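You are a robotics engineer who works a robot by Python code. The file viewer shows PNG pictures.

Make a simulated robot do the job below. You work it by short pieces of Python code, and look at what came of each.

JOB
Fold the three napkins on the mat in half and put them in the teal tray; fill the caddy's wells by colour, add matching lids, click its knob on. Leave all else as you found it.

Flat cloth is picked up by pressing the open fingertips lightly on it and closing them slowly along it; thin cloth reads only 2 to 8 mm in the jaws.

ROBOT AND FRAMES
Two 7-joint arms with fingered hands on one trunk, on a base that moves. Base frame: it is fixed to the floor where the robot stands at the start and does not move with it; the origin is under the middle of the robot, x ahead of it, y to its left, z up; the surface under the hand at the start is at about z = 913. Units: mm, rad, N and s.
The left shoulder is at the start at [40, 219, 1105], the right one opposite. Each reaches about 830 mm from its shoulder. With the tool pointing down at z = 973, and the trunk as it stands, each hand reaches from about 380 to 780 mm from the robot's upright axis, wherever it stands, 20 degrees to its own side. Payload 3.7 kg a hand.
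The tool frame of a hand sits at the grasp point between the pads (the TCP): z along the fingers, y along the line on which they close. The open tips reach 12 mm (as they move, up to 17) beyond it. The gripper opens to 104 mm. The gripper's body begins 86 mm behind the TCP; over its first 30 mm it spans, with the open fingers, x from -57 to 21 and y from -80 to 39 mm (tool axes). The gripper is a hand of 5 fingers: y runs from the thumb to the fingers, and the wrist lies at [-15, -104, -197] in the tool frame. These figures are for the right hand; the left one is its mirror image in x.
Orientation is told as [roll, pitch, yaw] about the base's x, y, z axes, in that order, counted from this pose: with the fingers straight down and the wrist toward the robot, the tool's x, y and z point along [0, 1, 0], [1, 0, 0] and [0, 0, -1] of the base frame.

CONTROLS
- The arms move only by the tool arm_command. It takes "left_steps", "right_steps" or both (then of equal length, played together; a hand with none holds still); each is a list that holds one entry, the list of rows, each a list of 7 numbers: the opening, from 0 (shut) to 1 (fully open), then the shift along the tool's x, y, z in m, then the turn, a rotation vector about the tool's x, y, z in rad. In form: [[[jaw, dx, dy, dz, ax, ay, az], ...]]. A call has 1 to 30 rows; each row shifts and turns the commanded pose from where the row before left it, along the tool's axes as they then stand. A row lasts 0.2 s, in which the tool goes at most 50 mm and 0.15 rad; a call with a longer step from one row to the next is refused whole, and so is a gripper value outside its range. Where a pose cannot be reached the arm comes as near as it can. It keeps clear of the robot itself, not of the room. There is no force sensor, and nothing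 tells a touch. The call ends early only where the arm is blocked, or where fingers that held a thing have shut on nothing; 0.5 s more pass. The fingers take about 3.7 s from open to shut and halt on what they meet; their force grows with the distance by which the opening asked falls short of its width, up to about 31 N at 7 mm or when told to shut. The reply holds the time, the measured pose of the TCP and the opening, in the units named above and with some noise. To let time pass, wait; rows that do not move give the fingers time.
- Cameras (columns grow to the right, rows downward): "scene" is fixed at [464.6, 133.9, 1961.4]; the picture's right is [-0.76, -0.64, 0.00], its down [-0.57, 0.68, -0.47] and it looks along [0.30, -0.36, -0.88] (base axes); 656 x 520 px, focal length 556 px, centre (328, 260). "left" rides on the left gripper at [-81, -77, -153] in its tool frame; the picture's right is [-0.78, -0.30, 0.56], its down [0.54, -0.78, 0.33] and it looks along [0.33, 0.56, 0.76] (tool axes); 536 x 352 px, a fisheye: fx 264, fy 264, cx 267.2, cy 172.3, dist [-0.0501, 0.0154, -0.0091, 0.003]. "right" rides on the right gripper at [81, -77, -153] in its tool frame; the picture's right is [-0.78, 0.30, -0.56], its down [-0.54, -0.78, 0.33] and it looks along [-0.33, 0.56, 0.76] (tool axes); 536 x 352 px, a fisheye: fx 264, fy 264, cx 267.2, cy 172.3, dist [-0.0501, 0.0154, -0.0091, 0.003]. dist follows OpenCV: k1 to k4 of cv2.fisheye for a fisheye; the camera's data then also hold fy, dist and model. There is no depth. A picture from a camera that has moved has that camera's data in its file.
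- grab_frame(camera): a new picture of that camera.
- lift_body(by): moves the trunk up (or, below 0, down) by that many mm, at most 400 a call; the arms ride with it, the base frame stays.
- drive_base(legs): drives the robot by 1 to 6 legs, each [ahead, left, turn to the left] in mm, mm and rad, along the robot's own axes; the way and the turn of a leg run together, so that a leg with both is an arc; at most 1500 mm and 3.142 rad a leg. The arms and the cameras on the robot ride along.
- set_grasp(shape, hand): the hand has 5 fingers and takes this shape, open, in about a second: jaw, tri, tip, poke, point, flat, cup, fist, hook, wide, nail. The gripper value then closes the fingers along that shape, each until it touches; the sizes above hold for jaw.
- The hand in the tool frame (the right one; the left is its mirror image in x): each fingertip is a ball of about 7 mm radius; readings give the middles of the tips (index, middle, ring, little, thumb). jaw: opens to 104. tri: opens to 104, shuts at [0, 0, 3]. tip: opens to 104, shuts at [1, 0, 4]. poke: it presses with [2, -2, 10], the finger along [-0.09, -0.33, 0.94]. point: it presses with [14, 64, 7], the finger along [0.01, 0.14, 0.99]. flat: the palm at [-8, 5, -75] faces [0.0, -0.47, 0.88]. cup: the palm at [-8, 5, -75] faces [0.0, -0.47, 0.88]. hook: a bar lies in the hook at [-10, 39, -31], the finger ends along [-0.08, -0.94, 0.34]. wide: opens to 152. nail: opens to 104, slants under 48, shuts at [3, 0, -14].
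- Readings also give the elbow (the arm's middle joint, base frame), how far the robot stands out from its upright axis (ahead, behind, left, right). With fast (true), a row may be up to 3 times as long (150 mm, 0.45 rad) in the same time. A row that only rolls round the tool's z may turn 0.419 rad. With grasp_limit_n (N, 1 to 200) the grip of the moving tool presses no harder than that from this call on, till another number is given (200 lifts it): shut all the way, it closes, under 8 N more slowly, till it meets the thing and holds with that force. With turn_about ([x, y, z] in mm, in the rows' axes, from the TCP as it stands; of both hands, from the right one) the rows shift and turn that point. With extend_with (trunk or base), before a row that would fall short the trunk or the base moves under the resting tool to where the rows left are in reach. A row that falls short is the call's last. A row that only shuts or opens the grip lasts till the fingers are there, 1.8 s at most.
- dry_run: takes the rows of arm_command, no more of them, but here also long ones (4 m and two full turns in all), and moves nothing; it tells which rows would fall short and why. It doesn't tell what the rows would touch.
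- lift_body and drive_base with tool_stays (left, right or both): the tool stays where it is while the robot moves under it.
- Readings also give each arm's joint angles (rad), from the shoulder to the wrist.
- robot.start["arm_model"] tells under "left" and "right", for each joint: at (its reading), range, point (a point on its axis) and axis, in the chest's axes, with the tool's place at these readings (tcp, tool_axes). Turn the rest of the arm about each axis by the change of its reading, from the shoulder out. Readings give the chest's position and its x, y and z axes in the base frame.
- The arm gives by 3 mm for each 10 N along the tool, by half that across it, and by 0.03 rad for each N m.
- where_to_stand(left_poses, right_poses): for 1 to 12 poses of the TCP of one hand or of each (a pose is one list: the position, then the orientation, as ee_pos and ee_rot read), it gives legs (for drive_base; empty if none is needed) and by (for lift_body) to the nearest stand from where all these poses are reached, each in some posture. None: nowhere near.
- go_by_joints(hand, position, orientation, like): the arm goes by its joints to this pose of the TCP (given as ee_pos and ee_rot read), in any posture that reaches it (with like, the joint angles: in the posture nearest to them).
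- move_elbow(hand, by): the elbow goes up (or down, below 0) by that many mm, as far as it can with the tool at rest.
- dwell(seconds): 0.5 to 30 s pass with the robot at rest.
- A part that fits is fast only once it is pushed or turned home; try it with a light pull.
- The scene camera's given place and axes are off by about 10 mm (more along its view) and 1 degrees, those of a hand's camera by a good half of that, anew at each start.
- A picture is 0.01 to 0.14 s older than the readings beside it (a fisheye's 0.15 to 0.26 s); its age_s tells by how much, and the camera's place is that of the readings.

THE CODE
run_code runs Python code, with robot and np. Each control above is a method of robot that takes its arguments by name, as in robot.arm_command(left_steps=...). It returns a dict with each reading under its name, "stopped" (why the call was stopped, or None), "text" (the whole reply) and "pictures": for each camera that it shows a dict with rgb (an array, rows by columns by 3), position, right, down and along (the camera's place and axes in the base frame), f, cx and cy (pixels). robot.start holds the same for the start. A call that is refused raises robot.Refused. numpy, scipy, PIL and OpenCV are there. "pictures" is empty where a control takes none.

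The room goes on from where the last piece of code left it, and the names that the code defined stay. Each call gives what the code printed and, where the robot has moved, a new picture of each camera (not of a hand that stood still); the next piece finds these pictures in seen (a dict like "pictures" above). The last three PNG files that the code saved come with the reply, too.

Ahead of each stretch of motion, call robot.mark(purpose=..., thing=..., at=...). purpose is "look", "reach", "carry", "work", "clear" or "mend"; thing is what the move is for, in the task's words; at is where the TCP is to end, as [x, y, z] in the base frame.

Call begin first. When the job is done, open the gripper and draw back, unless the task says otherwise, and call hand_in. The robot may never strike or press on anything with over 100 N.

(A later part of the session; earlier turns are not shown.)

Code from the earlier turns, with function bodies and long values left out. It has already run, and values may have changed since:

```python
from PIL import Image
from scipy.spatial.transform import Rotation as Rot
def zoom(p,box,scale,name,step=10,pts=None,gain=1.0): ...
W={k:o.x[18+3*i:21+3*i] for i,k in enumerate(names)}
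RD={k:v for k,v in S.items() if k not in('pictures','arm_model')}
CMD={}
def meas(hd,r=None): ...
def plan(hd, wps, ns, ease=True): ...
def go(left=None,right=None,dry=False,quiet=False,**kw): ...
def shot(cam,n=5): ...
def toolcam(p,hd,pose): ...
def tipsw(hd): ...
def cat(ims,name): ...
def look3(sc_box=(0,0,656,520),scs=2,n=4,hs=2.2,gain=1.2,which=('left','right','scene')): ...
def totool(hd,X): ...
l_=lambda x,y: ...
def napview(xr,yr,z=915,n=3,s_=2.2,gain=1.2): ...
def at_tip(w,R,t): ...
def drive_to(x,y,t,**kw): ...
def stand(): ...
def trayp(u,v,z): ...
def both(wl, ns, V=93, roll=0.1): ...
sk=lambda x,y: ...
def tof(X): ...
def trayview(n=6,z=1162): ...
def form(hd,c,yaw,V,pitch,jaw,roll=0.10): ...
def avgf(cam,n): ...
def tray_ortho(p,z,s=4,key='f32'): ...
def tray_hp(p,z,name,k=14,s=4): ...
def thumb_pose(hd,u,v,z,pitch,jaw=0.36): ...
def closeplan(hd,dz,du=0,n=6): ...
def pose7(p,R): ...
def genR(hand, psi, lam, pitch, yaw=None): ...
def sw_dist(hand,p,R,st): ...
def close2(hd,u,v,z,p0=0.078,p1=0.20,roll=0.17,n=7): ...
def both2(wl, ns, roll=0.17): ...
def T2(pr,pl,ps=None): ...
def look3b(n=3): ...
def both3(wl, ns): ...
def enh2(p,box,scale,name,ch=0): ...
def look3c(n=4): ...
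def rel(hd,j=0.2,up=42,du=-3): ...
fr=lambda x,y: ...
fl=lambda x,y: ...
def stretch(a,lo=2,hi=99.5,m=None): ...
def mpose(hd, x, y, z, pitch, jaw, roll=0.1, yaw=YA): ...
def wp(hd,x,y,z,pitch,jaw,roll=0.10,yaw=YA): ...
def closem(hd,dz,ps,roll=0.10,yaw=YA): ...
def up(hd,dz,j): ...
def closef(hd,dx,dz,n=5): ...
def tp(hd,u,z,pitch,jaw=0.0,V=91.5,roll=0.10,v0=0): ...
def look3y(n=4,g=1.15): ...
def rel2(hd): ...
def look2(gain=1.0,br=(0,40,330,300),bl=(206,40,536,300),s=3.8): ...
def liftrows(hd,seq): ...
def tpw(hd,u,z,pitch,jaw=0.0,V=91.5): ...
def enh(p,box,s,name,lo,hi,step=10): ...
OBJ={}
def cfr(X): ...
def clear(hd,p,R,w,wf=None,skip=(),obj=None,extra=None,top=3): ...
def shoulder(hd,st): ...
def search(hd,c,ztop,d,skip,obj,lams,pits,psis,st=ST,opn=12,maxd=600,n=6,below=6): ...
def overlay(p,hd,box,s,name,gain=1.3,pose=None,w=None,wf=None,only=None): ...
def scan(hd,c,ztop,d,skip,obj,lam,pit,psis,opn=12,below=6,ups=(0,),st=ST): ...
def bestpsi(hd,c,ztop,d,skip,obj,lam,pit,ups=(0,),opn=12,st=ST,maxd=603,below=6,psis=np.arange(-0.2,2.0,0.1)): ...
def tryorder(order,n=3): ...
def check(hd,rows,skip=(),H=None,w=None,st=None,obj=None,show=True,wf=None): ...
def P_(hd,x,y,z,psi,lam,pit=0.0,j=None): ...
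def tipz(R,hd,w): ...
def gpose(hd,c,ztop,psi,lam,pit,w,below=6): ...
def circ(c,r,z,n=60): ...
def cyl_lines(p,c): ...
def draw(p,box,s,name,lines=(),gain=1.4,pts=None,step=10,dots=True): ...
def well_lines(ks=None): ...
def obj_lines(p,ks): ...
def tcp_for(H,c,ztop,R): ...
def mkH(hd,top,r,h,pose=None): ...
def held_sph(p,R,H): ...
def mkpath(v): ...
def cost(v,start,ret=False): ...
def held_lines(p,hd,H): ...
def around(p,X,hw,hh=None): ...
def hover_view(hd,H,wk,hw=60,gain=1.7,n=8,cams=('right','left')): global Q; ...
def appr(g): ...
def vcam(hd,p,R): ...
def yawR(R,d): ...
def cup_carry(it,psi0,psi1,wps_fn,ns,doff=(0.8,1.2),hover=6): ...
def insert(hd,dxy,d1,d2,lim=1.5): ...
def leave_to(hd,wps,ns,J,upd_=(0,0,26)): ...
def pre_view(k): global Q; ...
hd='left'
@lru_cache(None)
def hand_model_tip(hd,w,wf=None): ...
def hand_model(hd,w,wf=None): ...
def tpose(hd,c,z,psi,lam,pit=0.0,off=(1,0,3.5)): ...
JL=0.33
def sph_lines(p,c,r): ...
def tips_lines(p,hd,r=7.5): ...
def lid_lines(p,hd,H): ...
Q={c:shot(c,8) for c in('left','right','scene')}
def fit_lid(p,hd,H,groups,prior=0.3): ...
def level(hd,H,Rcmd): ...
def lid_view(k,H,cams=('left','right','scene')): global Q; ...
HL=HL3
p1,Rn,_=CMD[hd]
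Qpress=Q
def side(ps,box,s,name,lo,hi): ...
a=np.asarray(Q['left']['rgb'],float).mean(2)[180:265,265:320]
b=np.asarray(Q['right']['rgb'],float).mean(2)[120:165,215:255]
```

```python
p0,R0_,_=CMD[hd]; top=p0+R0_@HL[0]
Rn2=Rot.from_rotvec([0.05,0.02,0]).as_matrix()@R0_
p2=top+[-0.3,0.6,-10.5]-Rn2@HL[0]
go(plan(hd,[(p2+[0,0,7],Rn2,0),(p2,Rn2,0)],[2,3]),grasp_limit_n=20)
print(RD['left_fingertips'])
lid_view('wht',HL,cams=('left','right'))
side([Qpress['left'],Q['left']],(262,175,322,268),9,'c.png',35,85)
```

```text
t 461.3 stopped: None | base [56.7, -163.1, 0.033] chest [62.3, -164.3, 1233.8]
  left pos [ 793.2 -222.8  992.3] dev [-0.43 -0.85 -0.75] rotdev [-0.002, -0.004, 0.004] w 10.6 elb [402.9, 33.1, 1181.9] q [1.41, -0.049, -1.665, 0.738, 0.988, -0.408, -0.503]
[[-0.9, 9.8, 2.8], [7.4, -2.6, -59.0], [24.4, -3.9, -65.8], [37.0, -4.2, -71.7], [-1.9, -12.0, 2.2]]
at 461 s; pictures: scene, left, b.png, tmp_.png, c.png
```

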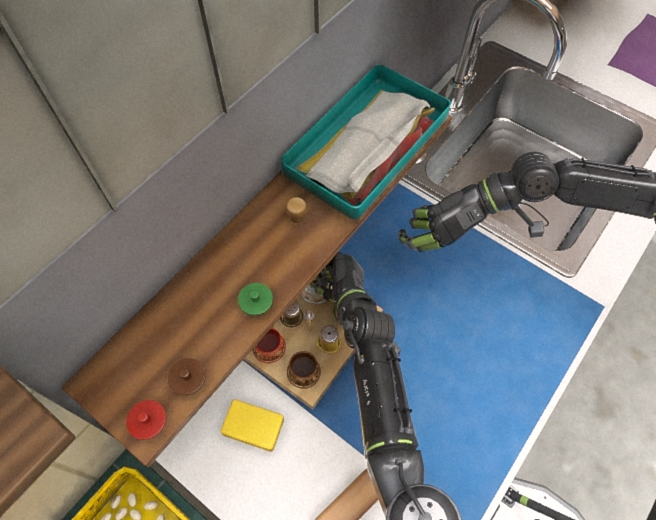

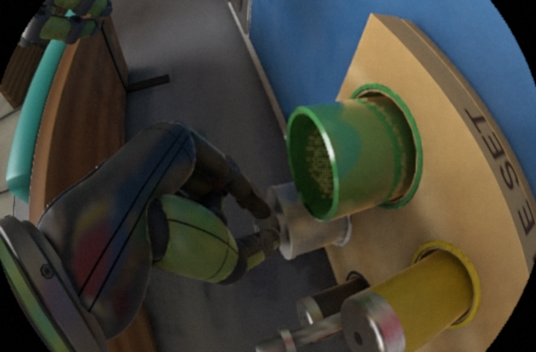

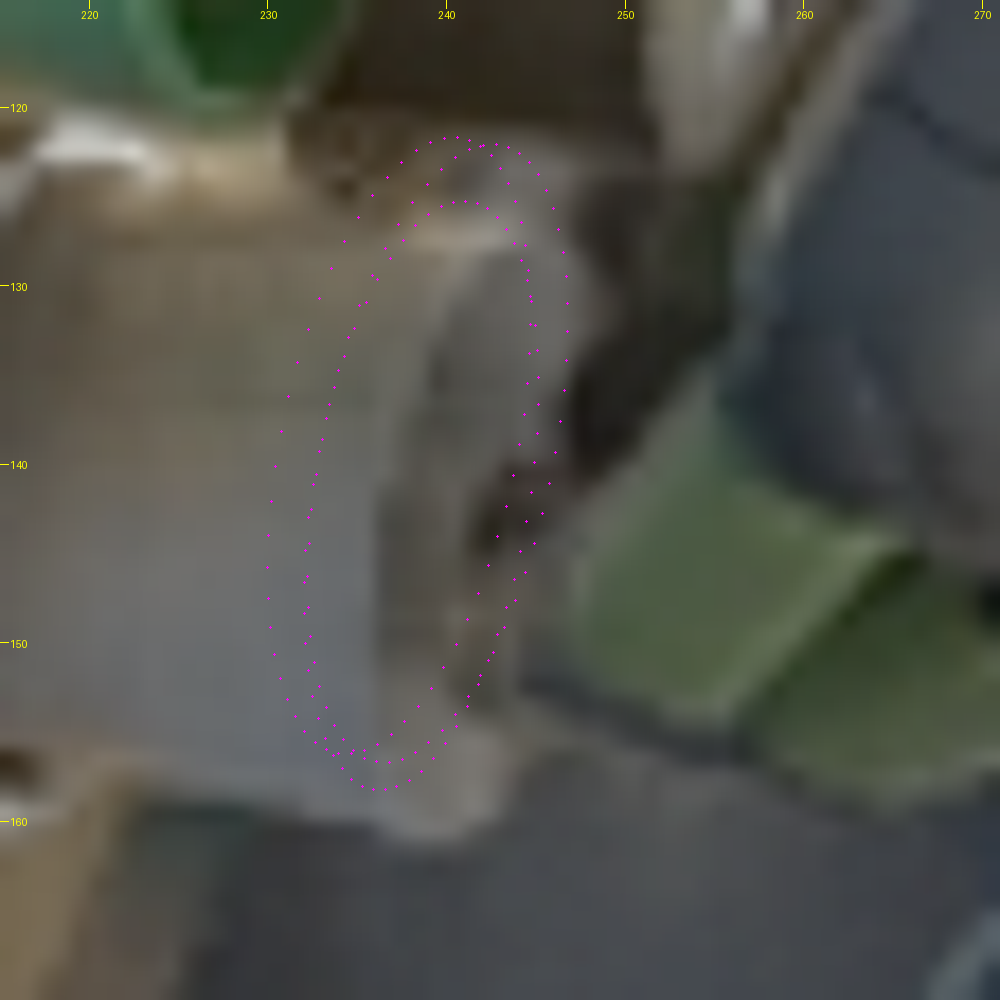

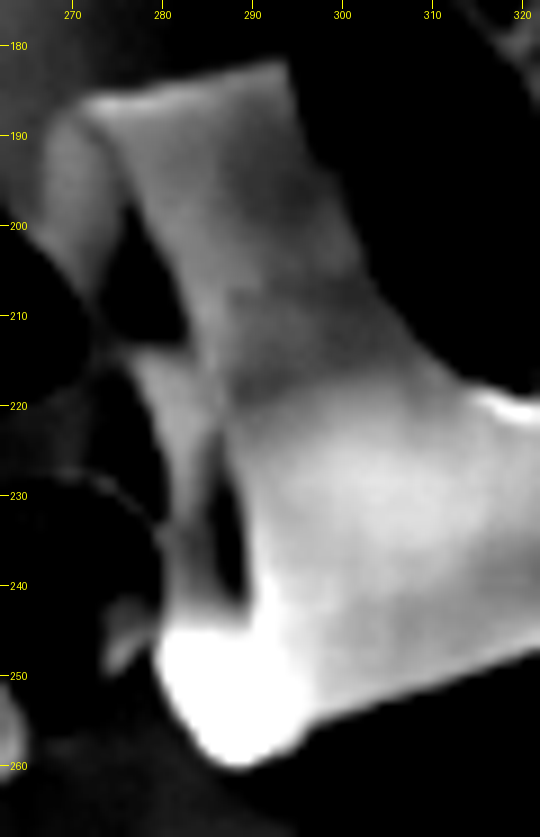

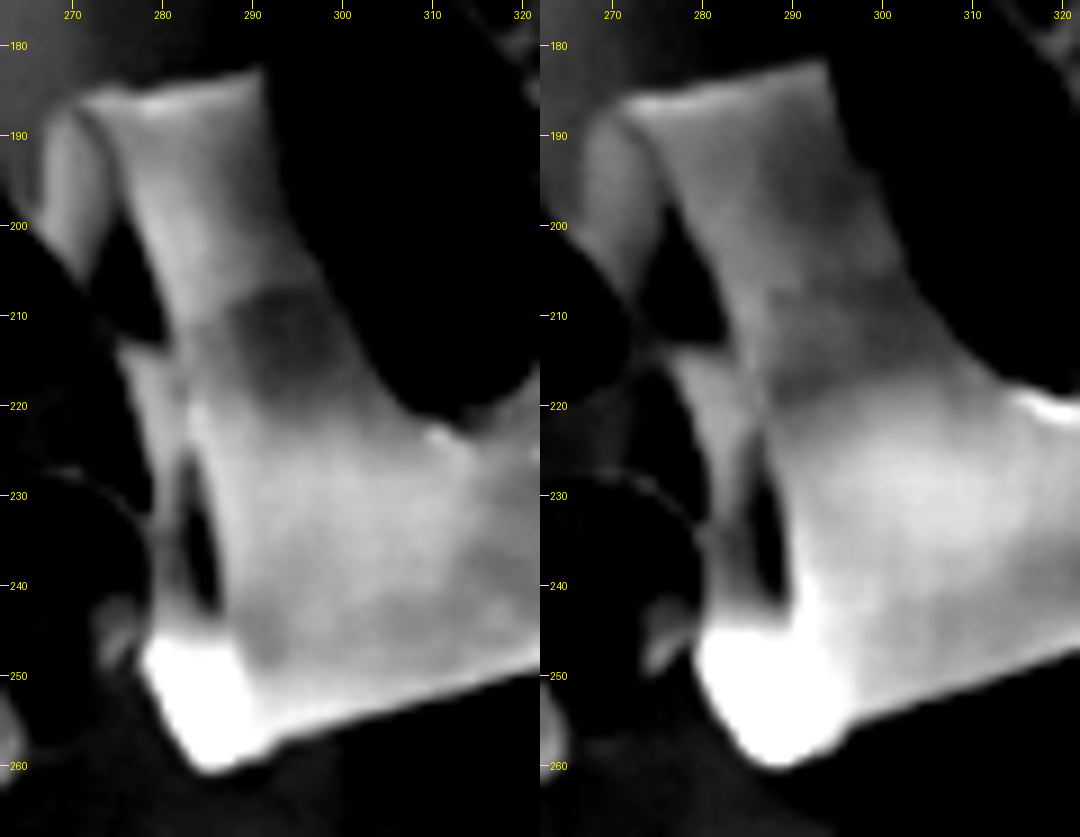

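```python
go(plan(hd,[(p2+[0,0,-10.5],Rn2,0),(p2+[0,0,-10.5],Rn2,0)],[5,1]))
print(RD['left_fingertips'])
Qpress={c:shot(c,10) for c in('left','right')}
side([Q['left'],Qpress['left']],(240,175,322,268),7,'a.png',25,85)
side([Q['right'],Qpress['right']],(208,115,262,168),10,'b.png',25,90)
```

```text
t 462.6 stopped: None | base [56.7, -163.1, 0.033] chest [59.1, -164.1, 1233.9]
  left pos [ 793.7 -223.   990.5] dev [ 0.07 -1.05  7.95] rotdev [-0.006, -0.014, 0.004] w 11.0 elb [402.0, 27.9, 1179.2] q [1.398, -0.063, -1.662, 0.709, 0.993, -0.386, -0.522]
[[-0.5, 10.0, 3.5], [7.4, -2.6, -59.0], [24.4, -3.9, -65.8], [37.0, -4.2, -71.7], [1.2, -11.1, 2.4]]
at 463 s; pictures: scene, a.png, tmp_.png, b.png
```

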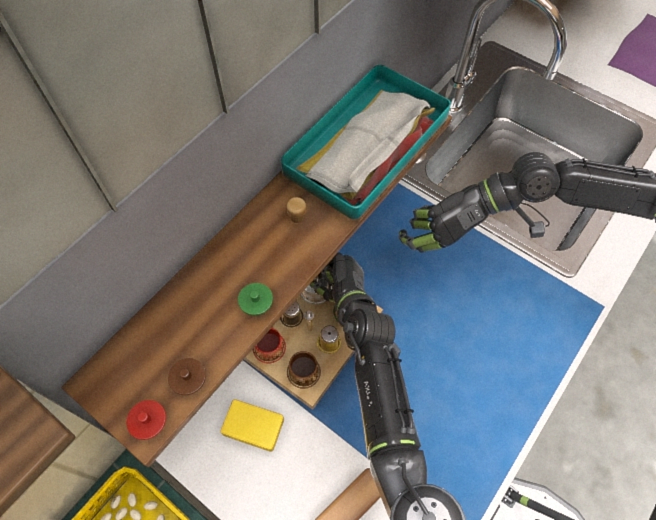

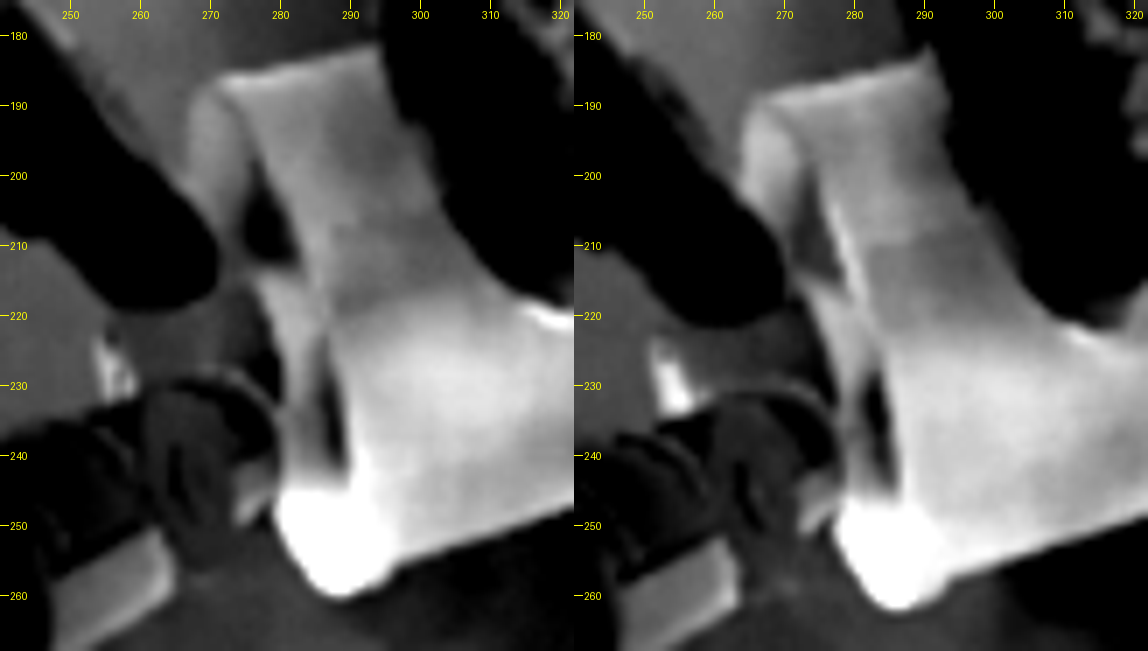

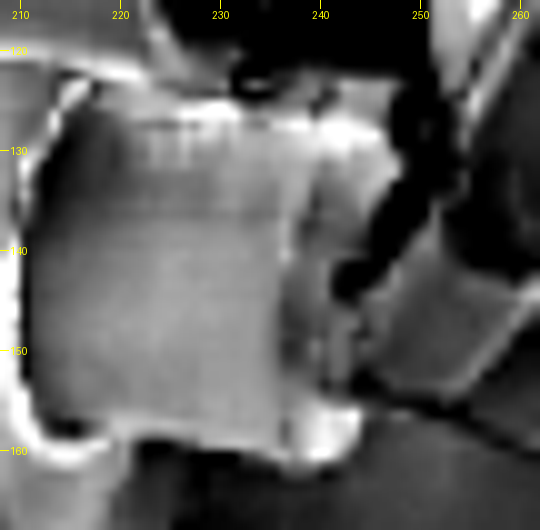

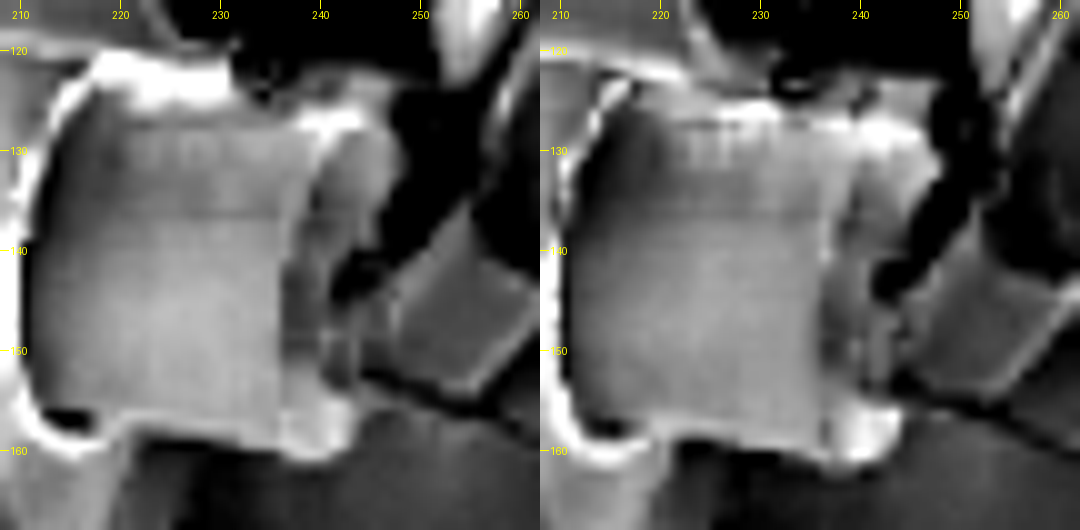

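```python
go(plan(hd,[(p2+[0,0,5.0],Rn2,0)],[4]))
Q={c:shot(c,10) for c in('left','right')}
side([Qpress['left'],Q['left']],(250,175,330,268),7,'a.png',25,85)
side([Qpress['right'],Q['right']],(208,115,262,168),10,'b.png',25,90)
```

```text
t 463.9 stopped: None | base [56.8, -163.1, 0.033] chest [62.5, -164.6, 1233.7]
  left pos [ 793.5 -222.6  996.8] dev [-0.13 -0.65 -1.25] rotdev [0.0, -0.003, 0.004] w 11.5 elb [403.8, 33.0, 1184.1] q [1.415, -0.045, -1.656, 0.745, 0.991, -0.419, -0.511]
at 464 s; pictures: scene, left, a.png, tmp_.png, b.png
```

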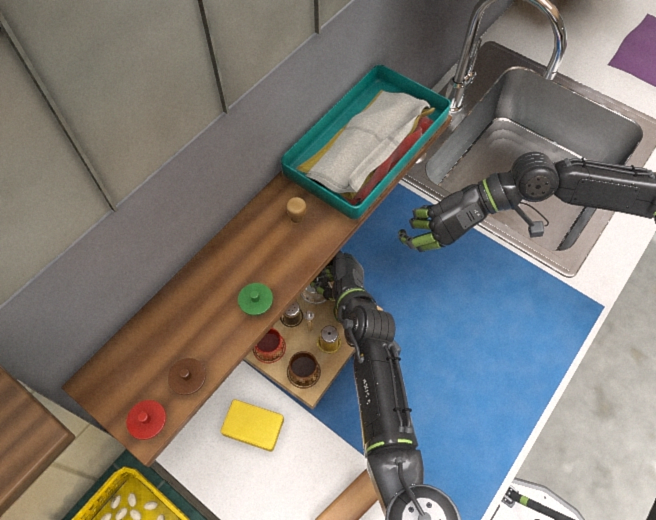

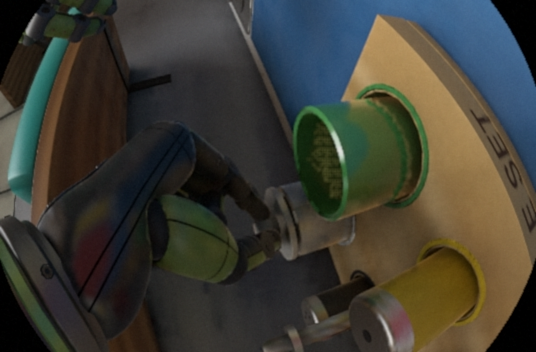

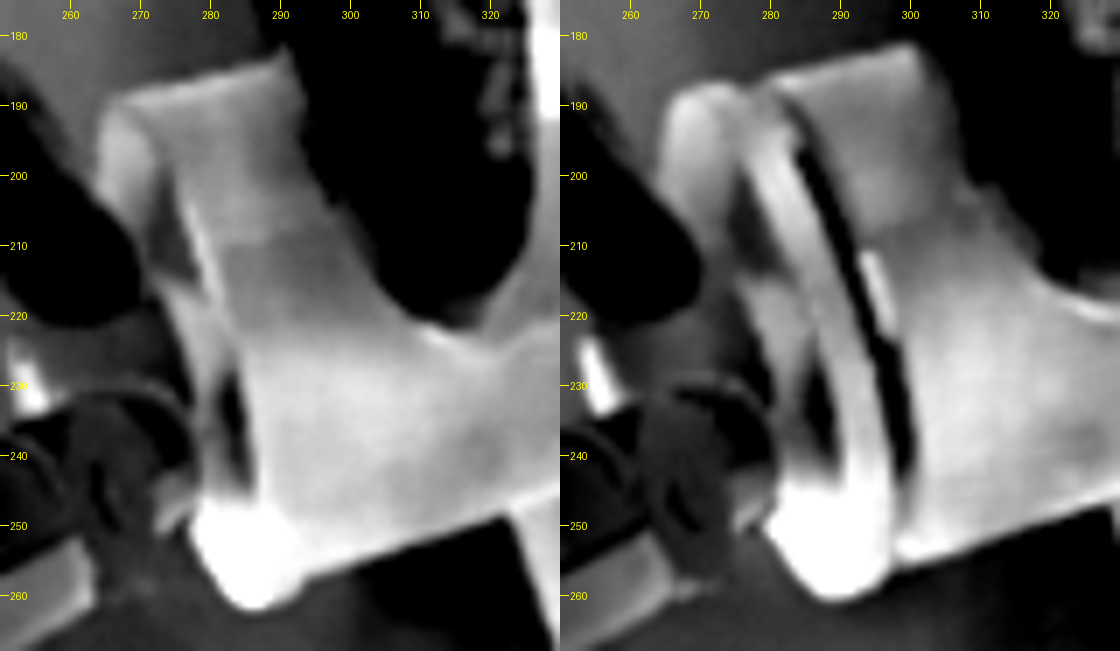

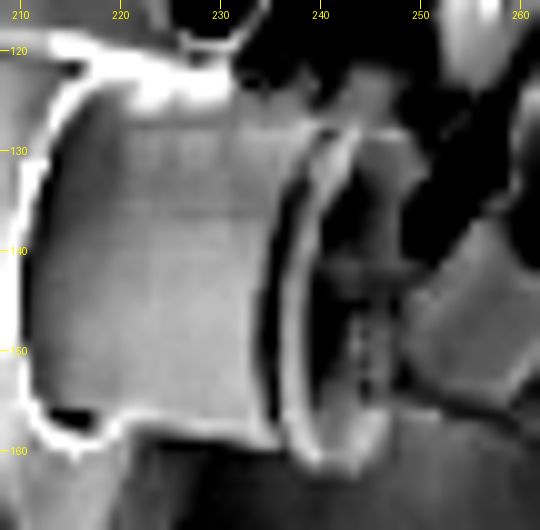

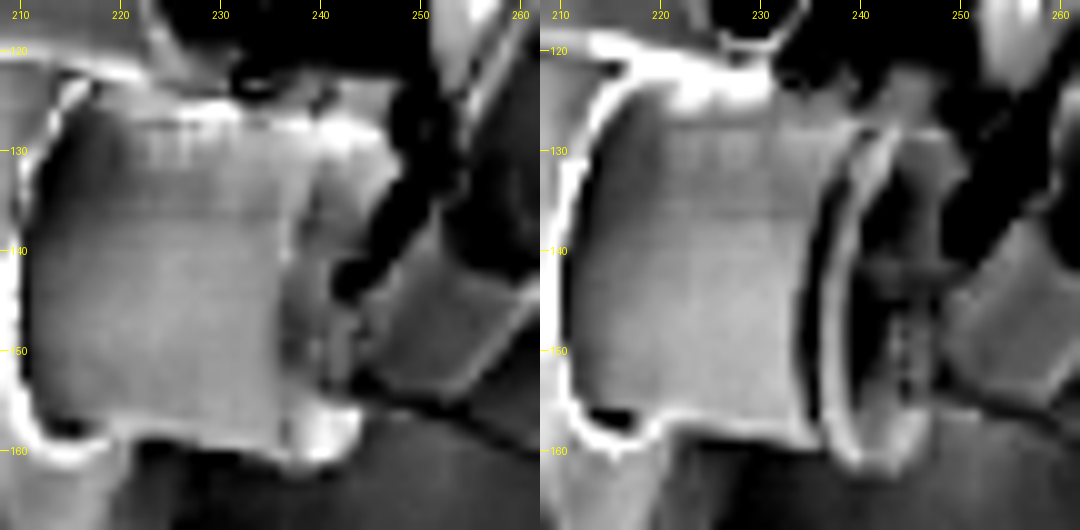

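```python
robot.mark(purpose='carry',thing='white lid',at=(p2+[0,0,-1.5]).tolist())
p3=p2+[0,0,-1.8]
go(plan(hd,[(p3,Rn2,0)],[3]))
def lid_on(k):
    x,y=W['w_'+k][:2]; OBJ['lid_'+k]=[(x,y,26.7,978,982),(x,y,6.8,982,997.5)]
lid_on('wht')
gL=tpose(hd,W['lid_red'],1177.0,1.25,0.9,0.0,(0,0,3.3))
preL=gL[0]+appr(gL)*22+[0,0,14]
wps=[(p3+[-3,0,12],Rn2,JL),(p3+[-40,-2,30],Rn2,JL),(np.array([700,-205,1055.]),Rn2,JL),(np.array([682,-70,1140.]),gL[1],JL),(np.array([700,100,1198.]),gL[1],JL),(preL,gL[1],JL)]
rows=leave_to(hd,wps,[2,2,3,5,6,4],JL)
```

```text
t 465.2 stopped: None | base [56.7, -163.1, 0.033] chest [62.0, -164.6, 1233.7]
  left pos [ 793.4 -222.4  991.5] dev [-0.23 -0.45  0.25] rotdev [0.001, -0.005, 0.004] w 10.6 elb [402.8, 32.0, 1181.0] q [1.405, -0.051, -1.656, 0.735, 0.984, -0.408, -0.513]
left min clear (0.0, 'lid_wht', 'index') max reach 584
[(0.0, 'lid_wht', 'index'), (6.0, 'lid_wht', 'index'), (11.9, 'lid_wht', 'index'), (24.8, 'lid_wht', 'index'), (36.8, 'post', 'thumb'), (44.3, 'post', 'thumb'), (54.0, 'shelf', 'little'), (57.1, 'shelf', 'little'), (59.3, 'shelf', 'little'), (59.5, 'shelf', 'index'), (52.1, 'shelf', 'index'), (48.6, 'shelf', 'index'), (46.7, 'shelf', 'index'), (43.9, 'shelf', 'index'), (42.7, 'shelf', 'index'), (42.5, 'shelf', 'index'), (42.8, 'shelf', 'index'), (41.0, 'shelf', 'index'), (33.4, 'shelf', 'index'), (26.8, 'lid_brn', 'index'), (18.8, 'lid_red', 'thumb'), (15.2, 'lid_red', 'index')]
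at 465 s; pictures: scene, left
```

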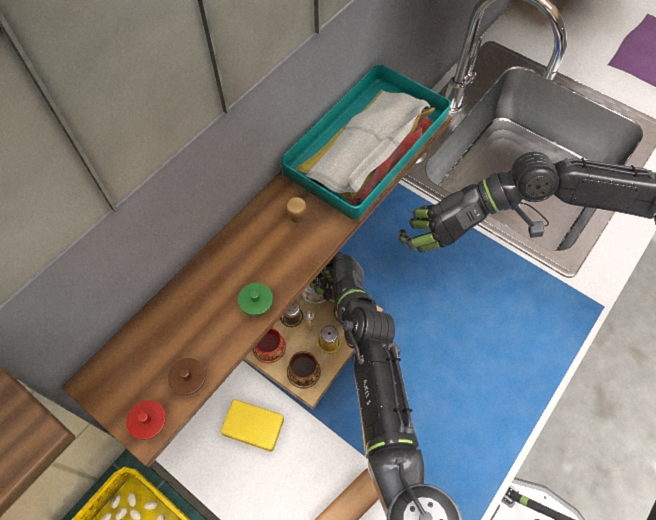

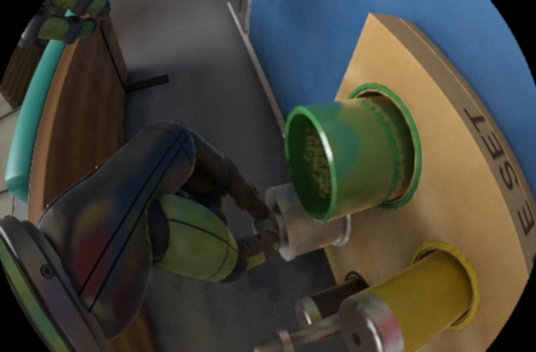

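```python
wps[0]=(p3+[-1,0,12],Rn2,0.3)
rows=leave_to(hd,wps,[2,2,3,5,6,4],0.22)
robot.mark(purpose='clear',thing='white lid',at=[700,-205,1055])
go(rows[:8],quiet=True)
Qw={c:shot(c,8) for c in('left','right')}
robot.mark(purpose='reach',thing='red lid',at=gL[0].tolist())
go(rows[8:])
def lid_pre(k):
    global Q
    Q={c:shot(c,6) for c in('left','right','scene')}
    draw(Q['left'],around(Q['left'],W['lid_'+k]-[10,0,0],55),9,'a.png',obj_lines(Q['left'],['lid_'+k])[:8]+tips_lines(Q['left'],hd),gain=1.8)
    draw(Q['scene'],around(Q['scene'],W['lid_'+k]-[10,0,0],30),15,'b.png',obj_lines(Q['scene'],['lid_'+k])[:8]+tips_lines(Q['scene'],hd),gain=1.1)
    zoom(Q['right'],(170,20,310,180),6.5,'c.png',step=10,gain=1.5)
lid_pre('red')
```

```text
left min clear (0.0, 'lid_wht', 'index') max reach 585
[(0.0, 'lid_wht', 'index'), (6.0, 'lid_wht', 'index'), (10.9, 'lid_wht', 'index'), (24.6, 'lid_wht', 'index'), (36.9, 'post', 'thumb'), (44.4, 'post', 'thumb'), (54.0, 'shelf', 'little'), (57.1, 'shelf', 'little'), (59.3, 'shelf', 'little'), (59.5, 'shelf', 'index'), (52.1, 'shelf', 'index'), (48.6, 'shelf', 'index'), (46.7, 'shelf', 'index'), (43.9, 'shelf', 'index'), (42.7, 'shelf', 'index'), (42.5, 'shelf', 'index'), (42.8, 'shelf', 'index'), (41.0, 'shelf', 'index'), (33.4, 'shelf', 'index'), (26.8, 'lid_brn', 'index'), (18.8, 'lid_red', 'thumb'), (15.2, 'lid_red', 'index')]
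t 472.5 stopped: None | base [56.7, -163.1, 0.033] chest [61.9, -162.6, 1233.2]
  left pos [ 755.7  150.6 1192. ] dev [-0.47  0.03 -1.05] rotdev [-0.001, -0.004, -0.002] w 34.6 elb [307.2, 289.0, 1264.0] q [1.695, 0.843, -1.461, 1.265, 1.602, -0.733, -1.141]
at 473 s; pictures: scene, left, a.png, b.png, c.png
```

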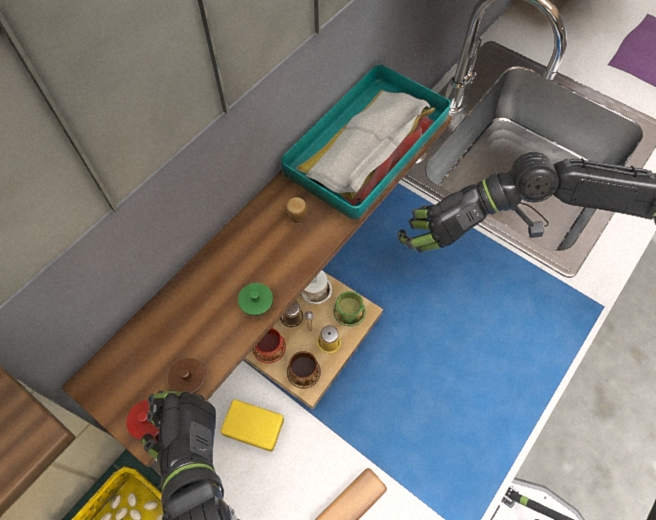

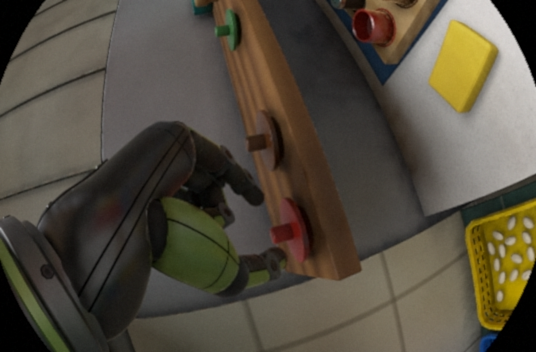

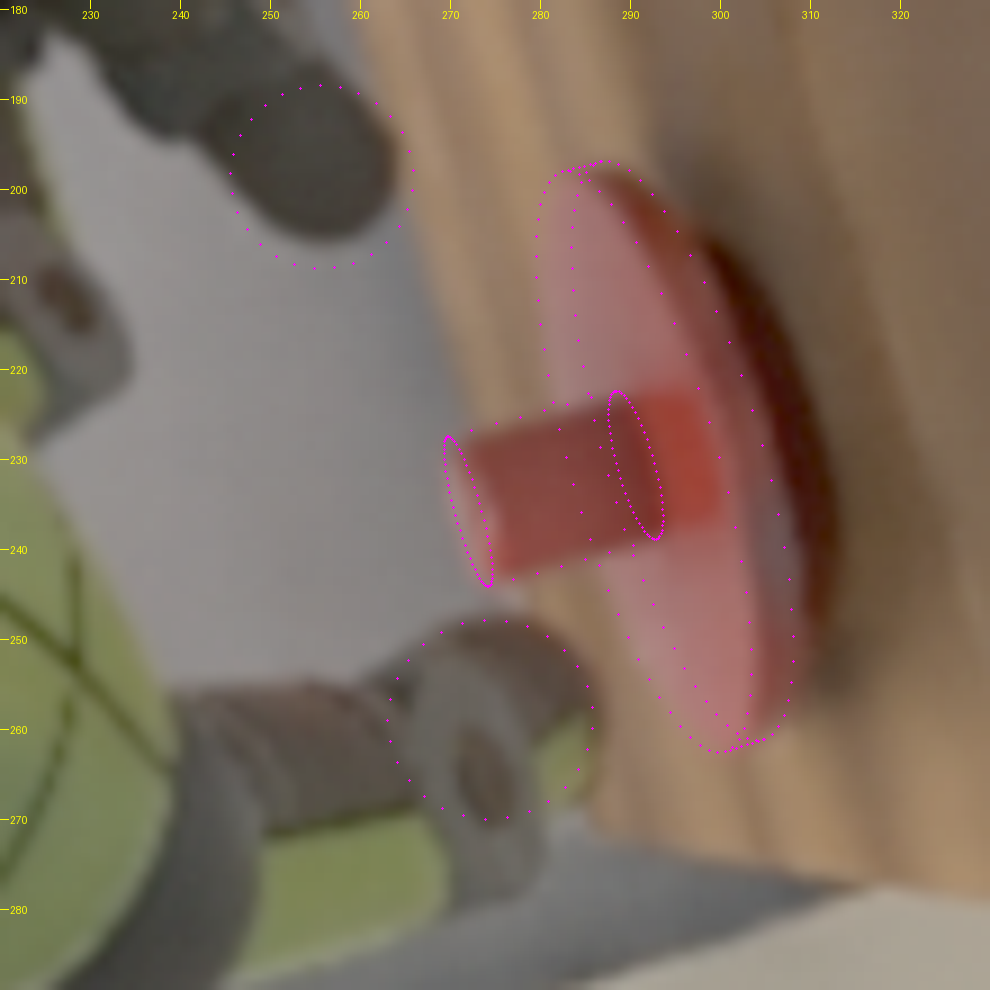

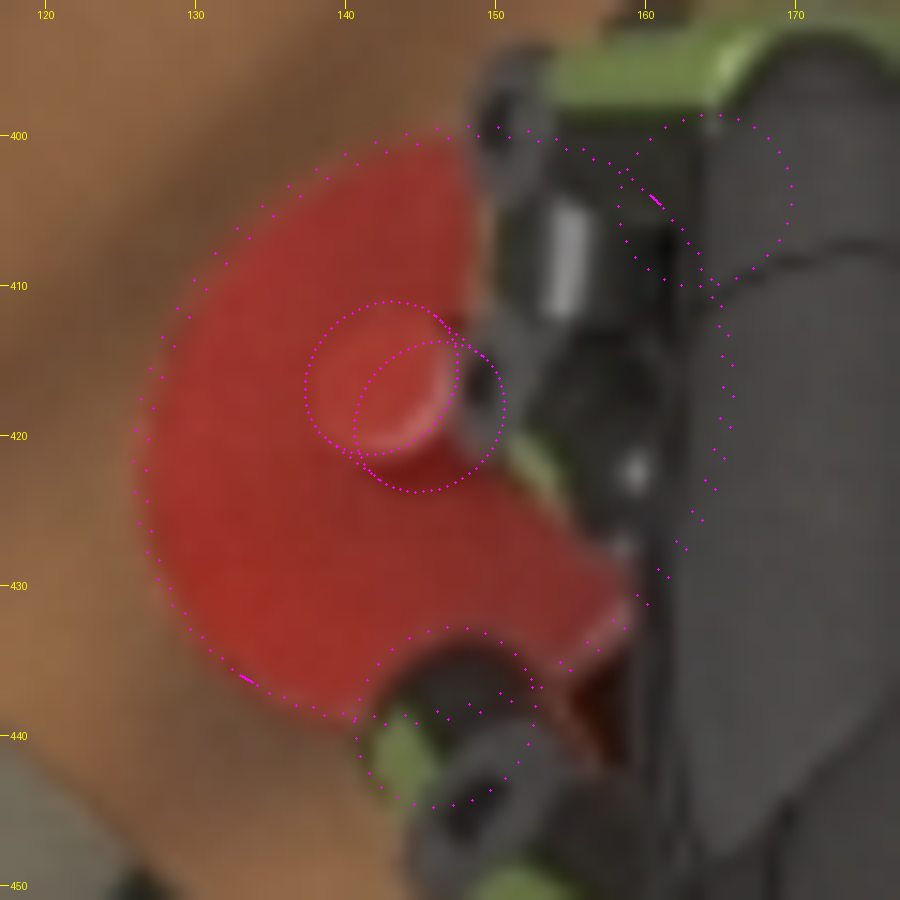

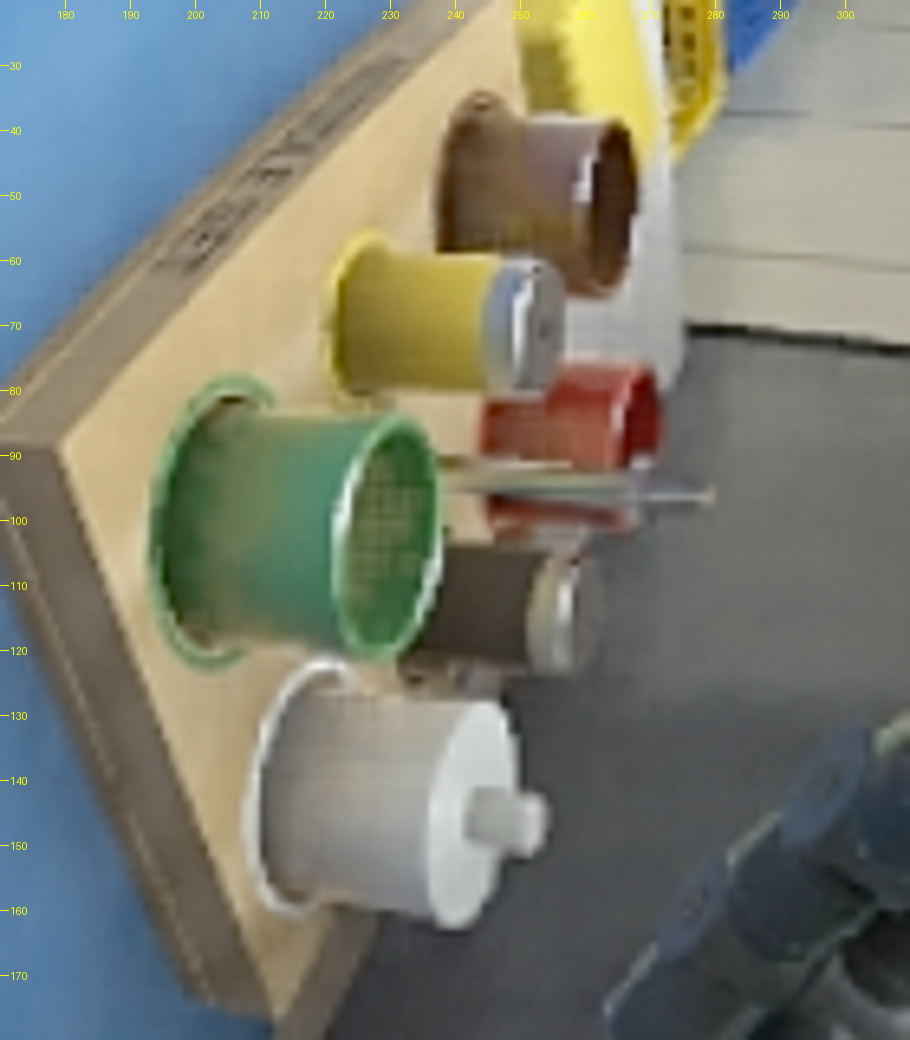

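```python
def pick_lid(k,gL,off,lim=10):
    global HL,Q
    pg=gL[0]+off; R=gL[1]
    go(plan(hd,[(pg+appr(gL)*7+[0,0,3],R,0.29),(pg,R,0.25)],[3,3]),quiet=True)
    go([(pg,R,0),(pg,R,0)],grasp_limit_n=lim)
    print(RD['left_fingertips'])
    HL=mkH(hd,[W['lid_'+k][0]+0.2,W['lid_'+k][1]+0.3,1167.7],26.7,11); print(HL[0])
    robot.mark(purpose='carry',thing={'red':'red','brn':'brown','grn':'green'}[k]+' lid',at=[*W['w_'+k][:2],992])
    go(plan(hd,[(pg+[-6,-2,16],R,0)],[3]))
    print(RD['left_fingertips'])
    Q={c:shot(c,8) for c in('left','scene')}
    c0=meas(hd)[0]
    draw(Q['left'],(245,175,320,268),11,'a.png',lid_lines(Q['left'],hd,HL),gain=2.4,step=5)
    draw(Q['scene'],around(Q['scene'],c0-[0,0,8],28),17,'b.png',lid_lines(Q['scene'],hd,HL)[:1],gain=1.2)
pick_lid('red',gL,[0.5,0.2,0.6])
```

```text
t 475.9 stopped: None | base [56.7, -163.1, 0.033] chest [61.9, -162.7, 1233.2]
  left pos [ 776.5  157.7 1178.6] dev [-0.75 -0.85 -1.05] rotdev [-0.001, -0.003, 0.0] w 8.3 elb [321.0, 276.0, 1256.0] q [1.653, 0.787, -1.433, 1.14, 1.651, -0.721, -1.251]
[[-1.8, 9.5, 4.2], [9.2, -4.1, -54.0], [25.0, -6.8, -63.0], [35.7, -7.6, -67.9], [0.5, -13.5, 2.6]]
[-6.48 -0.76  9.38]
t 476.8 stopped: None | base [56.7, -163.1, 0.033] chest [61.9, -162.7, 1233.3]
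  left pos [ 770.4  156.1 1194.2] dev [-0.85 -0.45 -1.45] rotdev [0.001, -0.002, -0.002] w 8.0 elb [318.0, 278.0, 1262.9] q [1.681, 0.798, -1.428, 1.164, 1.637, -0.752, -1.222]
[[-1.8, 9.5, 4.2], [8.8, -2.5, -58.2], [24.9, -4.1, -66.6], [37.1, -6.4, -70.4], [0.5, -13.5, 2.6]]
at 477 s; pictures: scene, left, a.png, b.png
```

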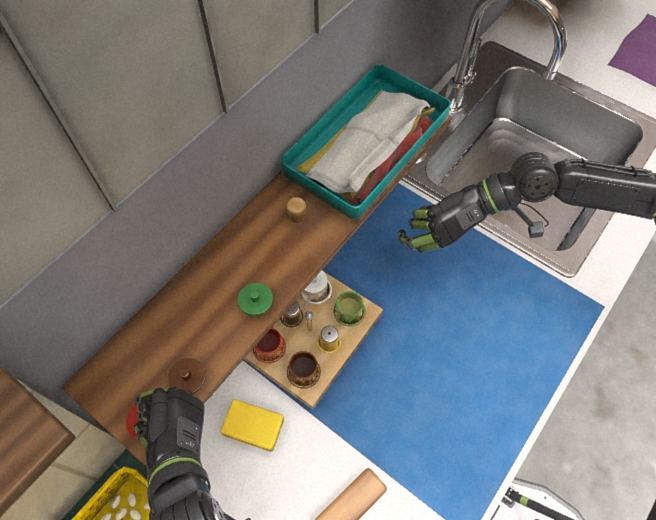

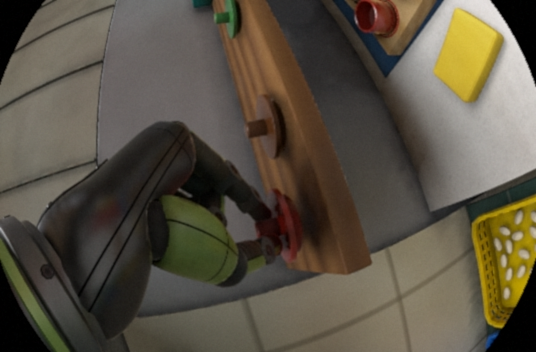

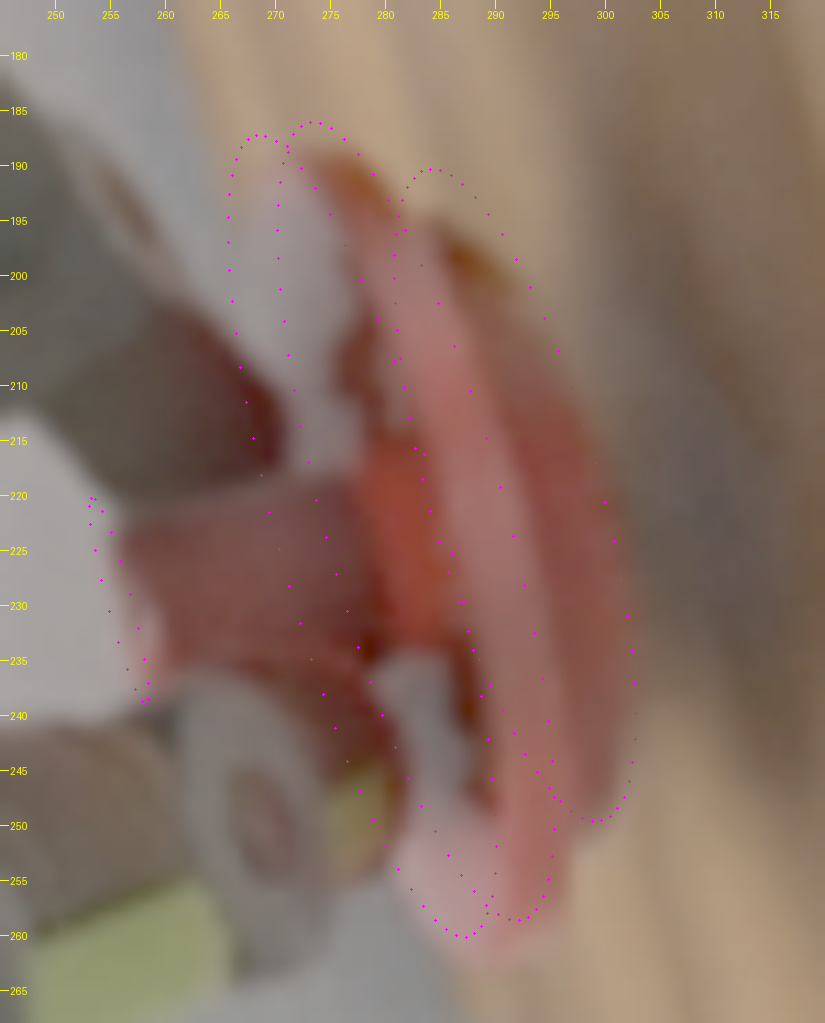

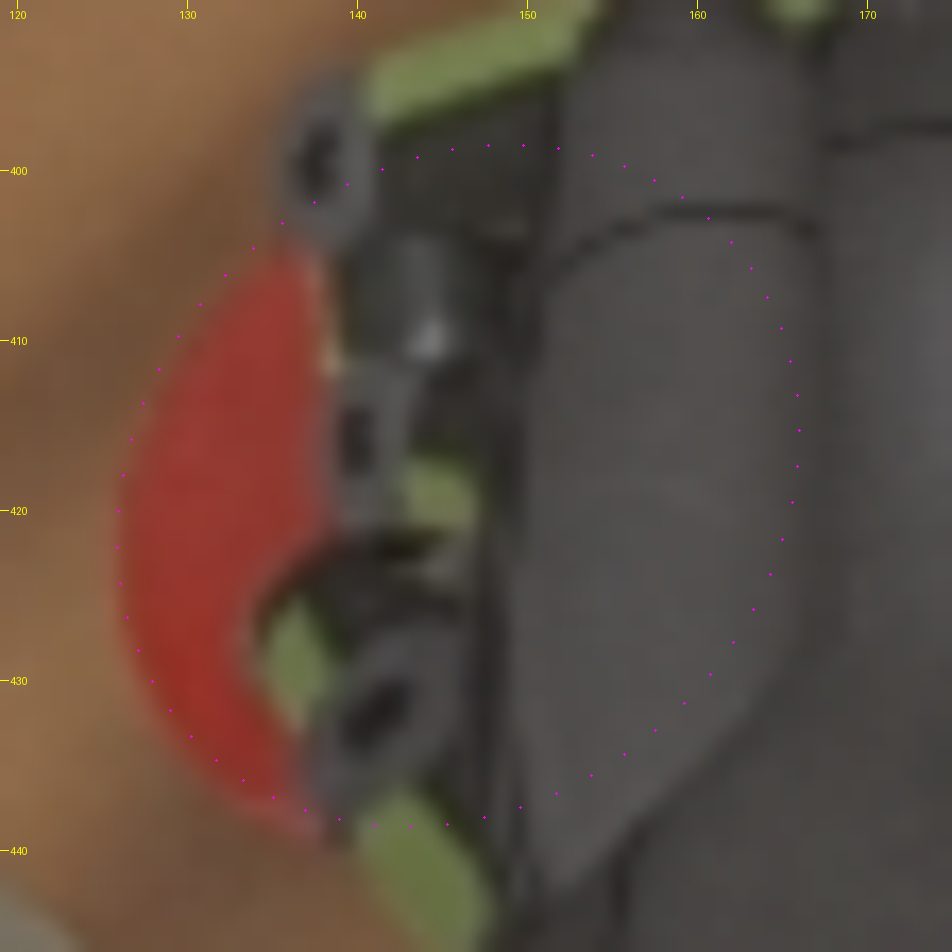

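```python
g=[((0,26.7),[(270.5,189.5),(288.7,262.5),(267.5,197),(281,254),(283.5,259),(278,199),(282.5,211),(286.5,226),(290.3,245),(291,254)]),((-3.6,26.7),[(275.5,188.3),(281.5,194),(297,250),(296,258)])]
HL=fit_lid(Q['left'],hd,HL,g)
p0,R0_,_=CMD[hd]; Rp=yawR(R0_,-0.22)
# red cup's centre as the left arm found it: (789.1,-72.2)
ph=tcp_for(HL,np.array([788.9,-72.4])+[-0.1,0.6],993.8,Rp)
wps=[(np.array([735,135,1200.]),R0_,0),(np.array([692,85,1182.]),R0_,0),(np.array([682,0,1110.]),Rp,0),(np.array([702,-58,1045.]),Rp,0),(np.array([745,-70,1020.]),Rp,0),(ph+[-8,0,8],Rp,0),(ph,Rp,0)]
rows=plan(hd,wps,[2,3,4,3,2,2,3])
o=check(hd,rows,skip=('lid_red',),H=HL,w=14)
```

```text
shift [-0.2  1.9 -0.5] axis [ 0.   -0.02  1.  ] res [-0.   0.1 -0.1  0.  -0.3 -0.1  0.1  0.5  0.2  0.1 -0.1 -0.2 -0.6 -0.3 -0.1]
(0, [757, 149, 1198], (17.8, 'shelf', 'held'), 520)
(1, [735, 135, 1200], (19.9, 'shelf', 'held'), 495)
(2, [718, 120, 1197], (18.3, 'shelf', 'held'), 475)
(3, [702, 103, 1191], (15.1, 'shelf', 'held'), 454)
(4, [692, 85, 1182], (16.4, 'shelf', 'held'), 440)
(5, [688, 65, 1170], (21.4, 'shelf', 'held'), 434)
(6, [685, 43, 1151], (26.0, 'shelf', 'held'), 431)
(7, [683, 21, 1131], (31.6, 'shelf', 'held'), 431)
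(8, [682, 0, 1110], (44.8, 'shelf', 'held'), 431)
(9, [685, -22, 1088], (60.4, 'shelf', 'little'), 433)
(10, [692, -44, 1064], (56.4, 'shelf', 'little'), 442)
(11, [702, -58, 1045], (45.0, 'cup_brn', 'held'), 455)
(12, [722, -65, 1030], (30.0, 'cup_brn', 'held'), 477)
(13, [745, -70, 1020], (20.0, 'cup_red', 'held'), 502)
(14, [765, -73, 1016], (16.0, 'cup_red', 'held'), 522)
(15, [777, -75, 1013], (13.2, 'cup_red', 'held'), 535)
(16, [782, -75, 1010], (9.8, 'cup_red', 'held'), 540)
(17, [784, -75, 1007], (6.6, 'cup_red', 'held'), 543)
(18, [785, -75, 1005], (5.2, 'cup_red', 'held'), 544)
at 477 s; pictures: none, as the robot has not moved
```

```python
go(rows)
pm,Rm=meas(hd); print((pm+Rm@HL[0]).round(1),(Rm@HL[4]).round(3))
lid_view('red',HL)
```

```text
t 481.4 stopped: None | base [56.7, -163.1, 0.033] chest [62.4, -163.5, 1235.5]
  left pos [ 785.6  -75.5 1004.2] dev [ 0.23 -0.62 -0.98] rotdev [0.0, -0.001, 0.006] w 8.2 elb [385.0, 171.0, 1198.9] q [1.454, 0.394, -1.693, 1.091, 1.396, -0.323, -0.953]
[789.  -72.4 992.8] [ 0.   -0.02  1.  ]
at 481 s; pictures: scene, left, a.png, b.png, c.png
```

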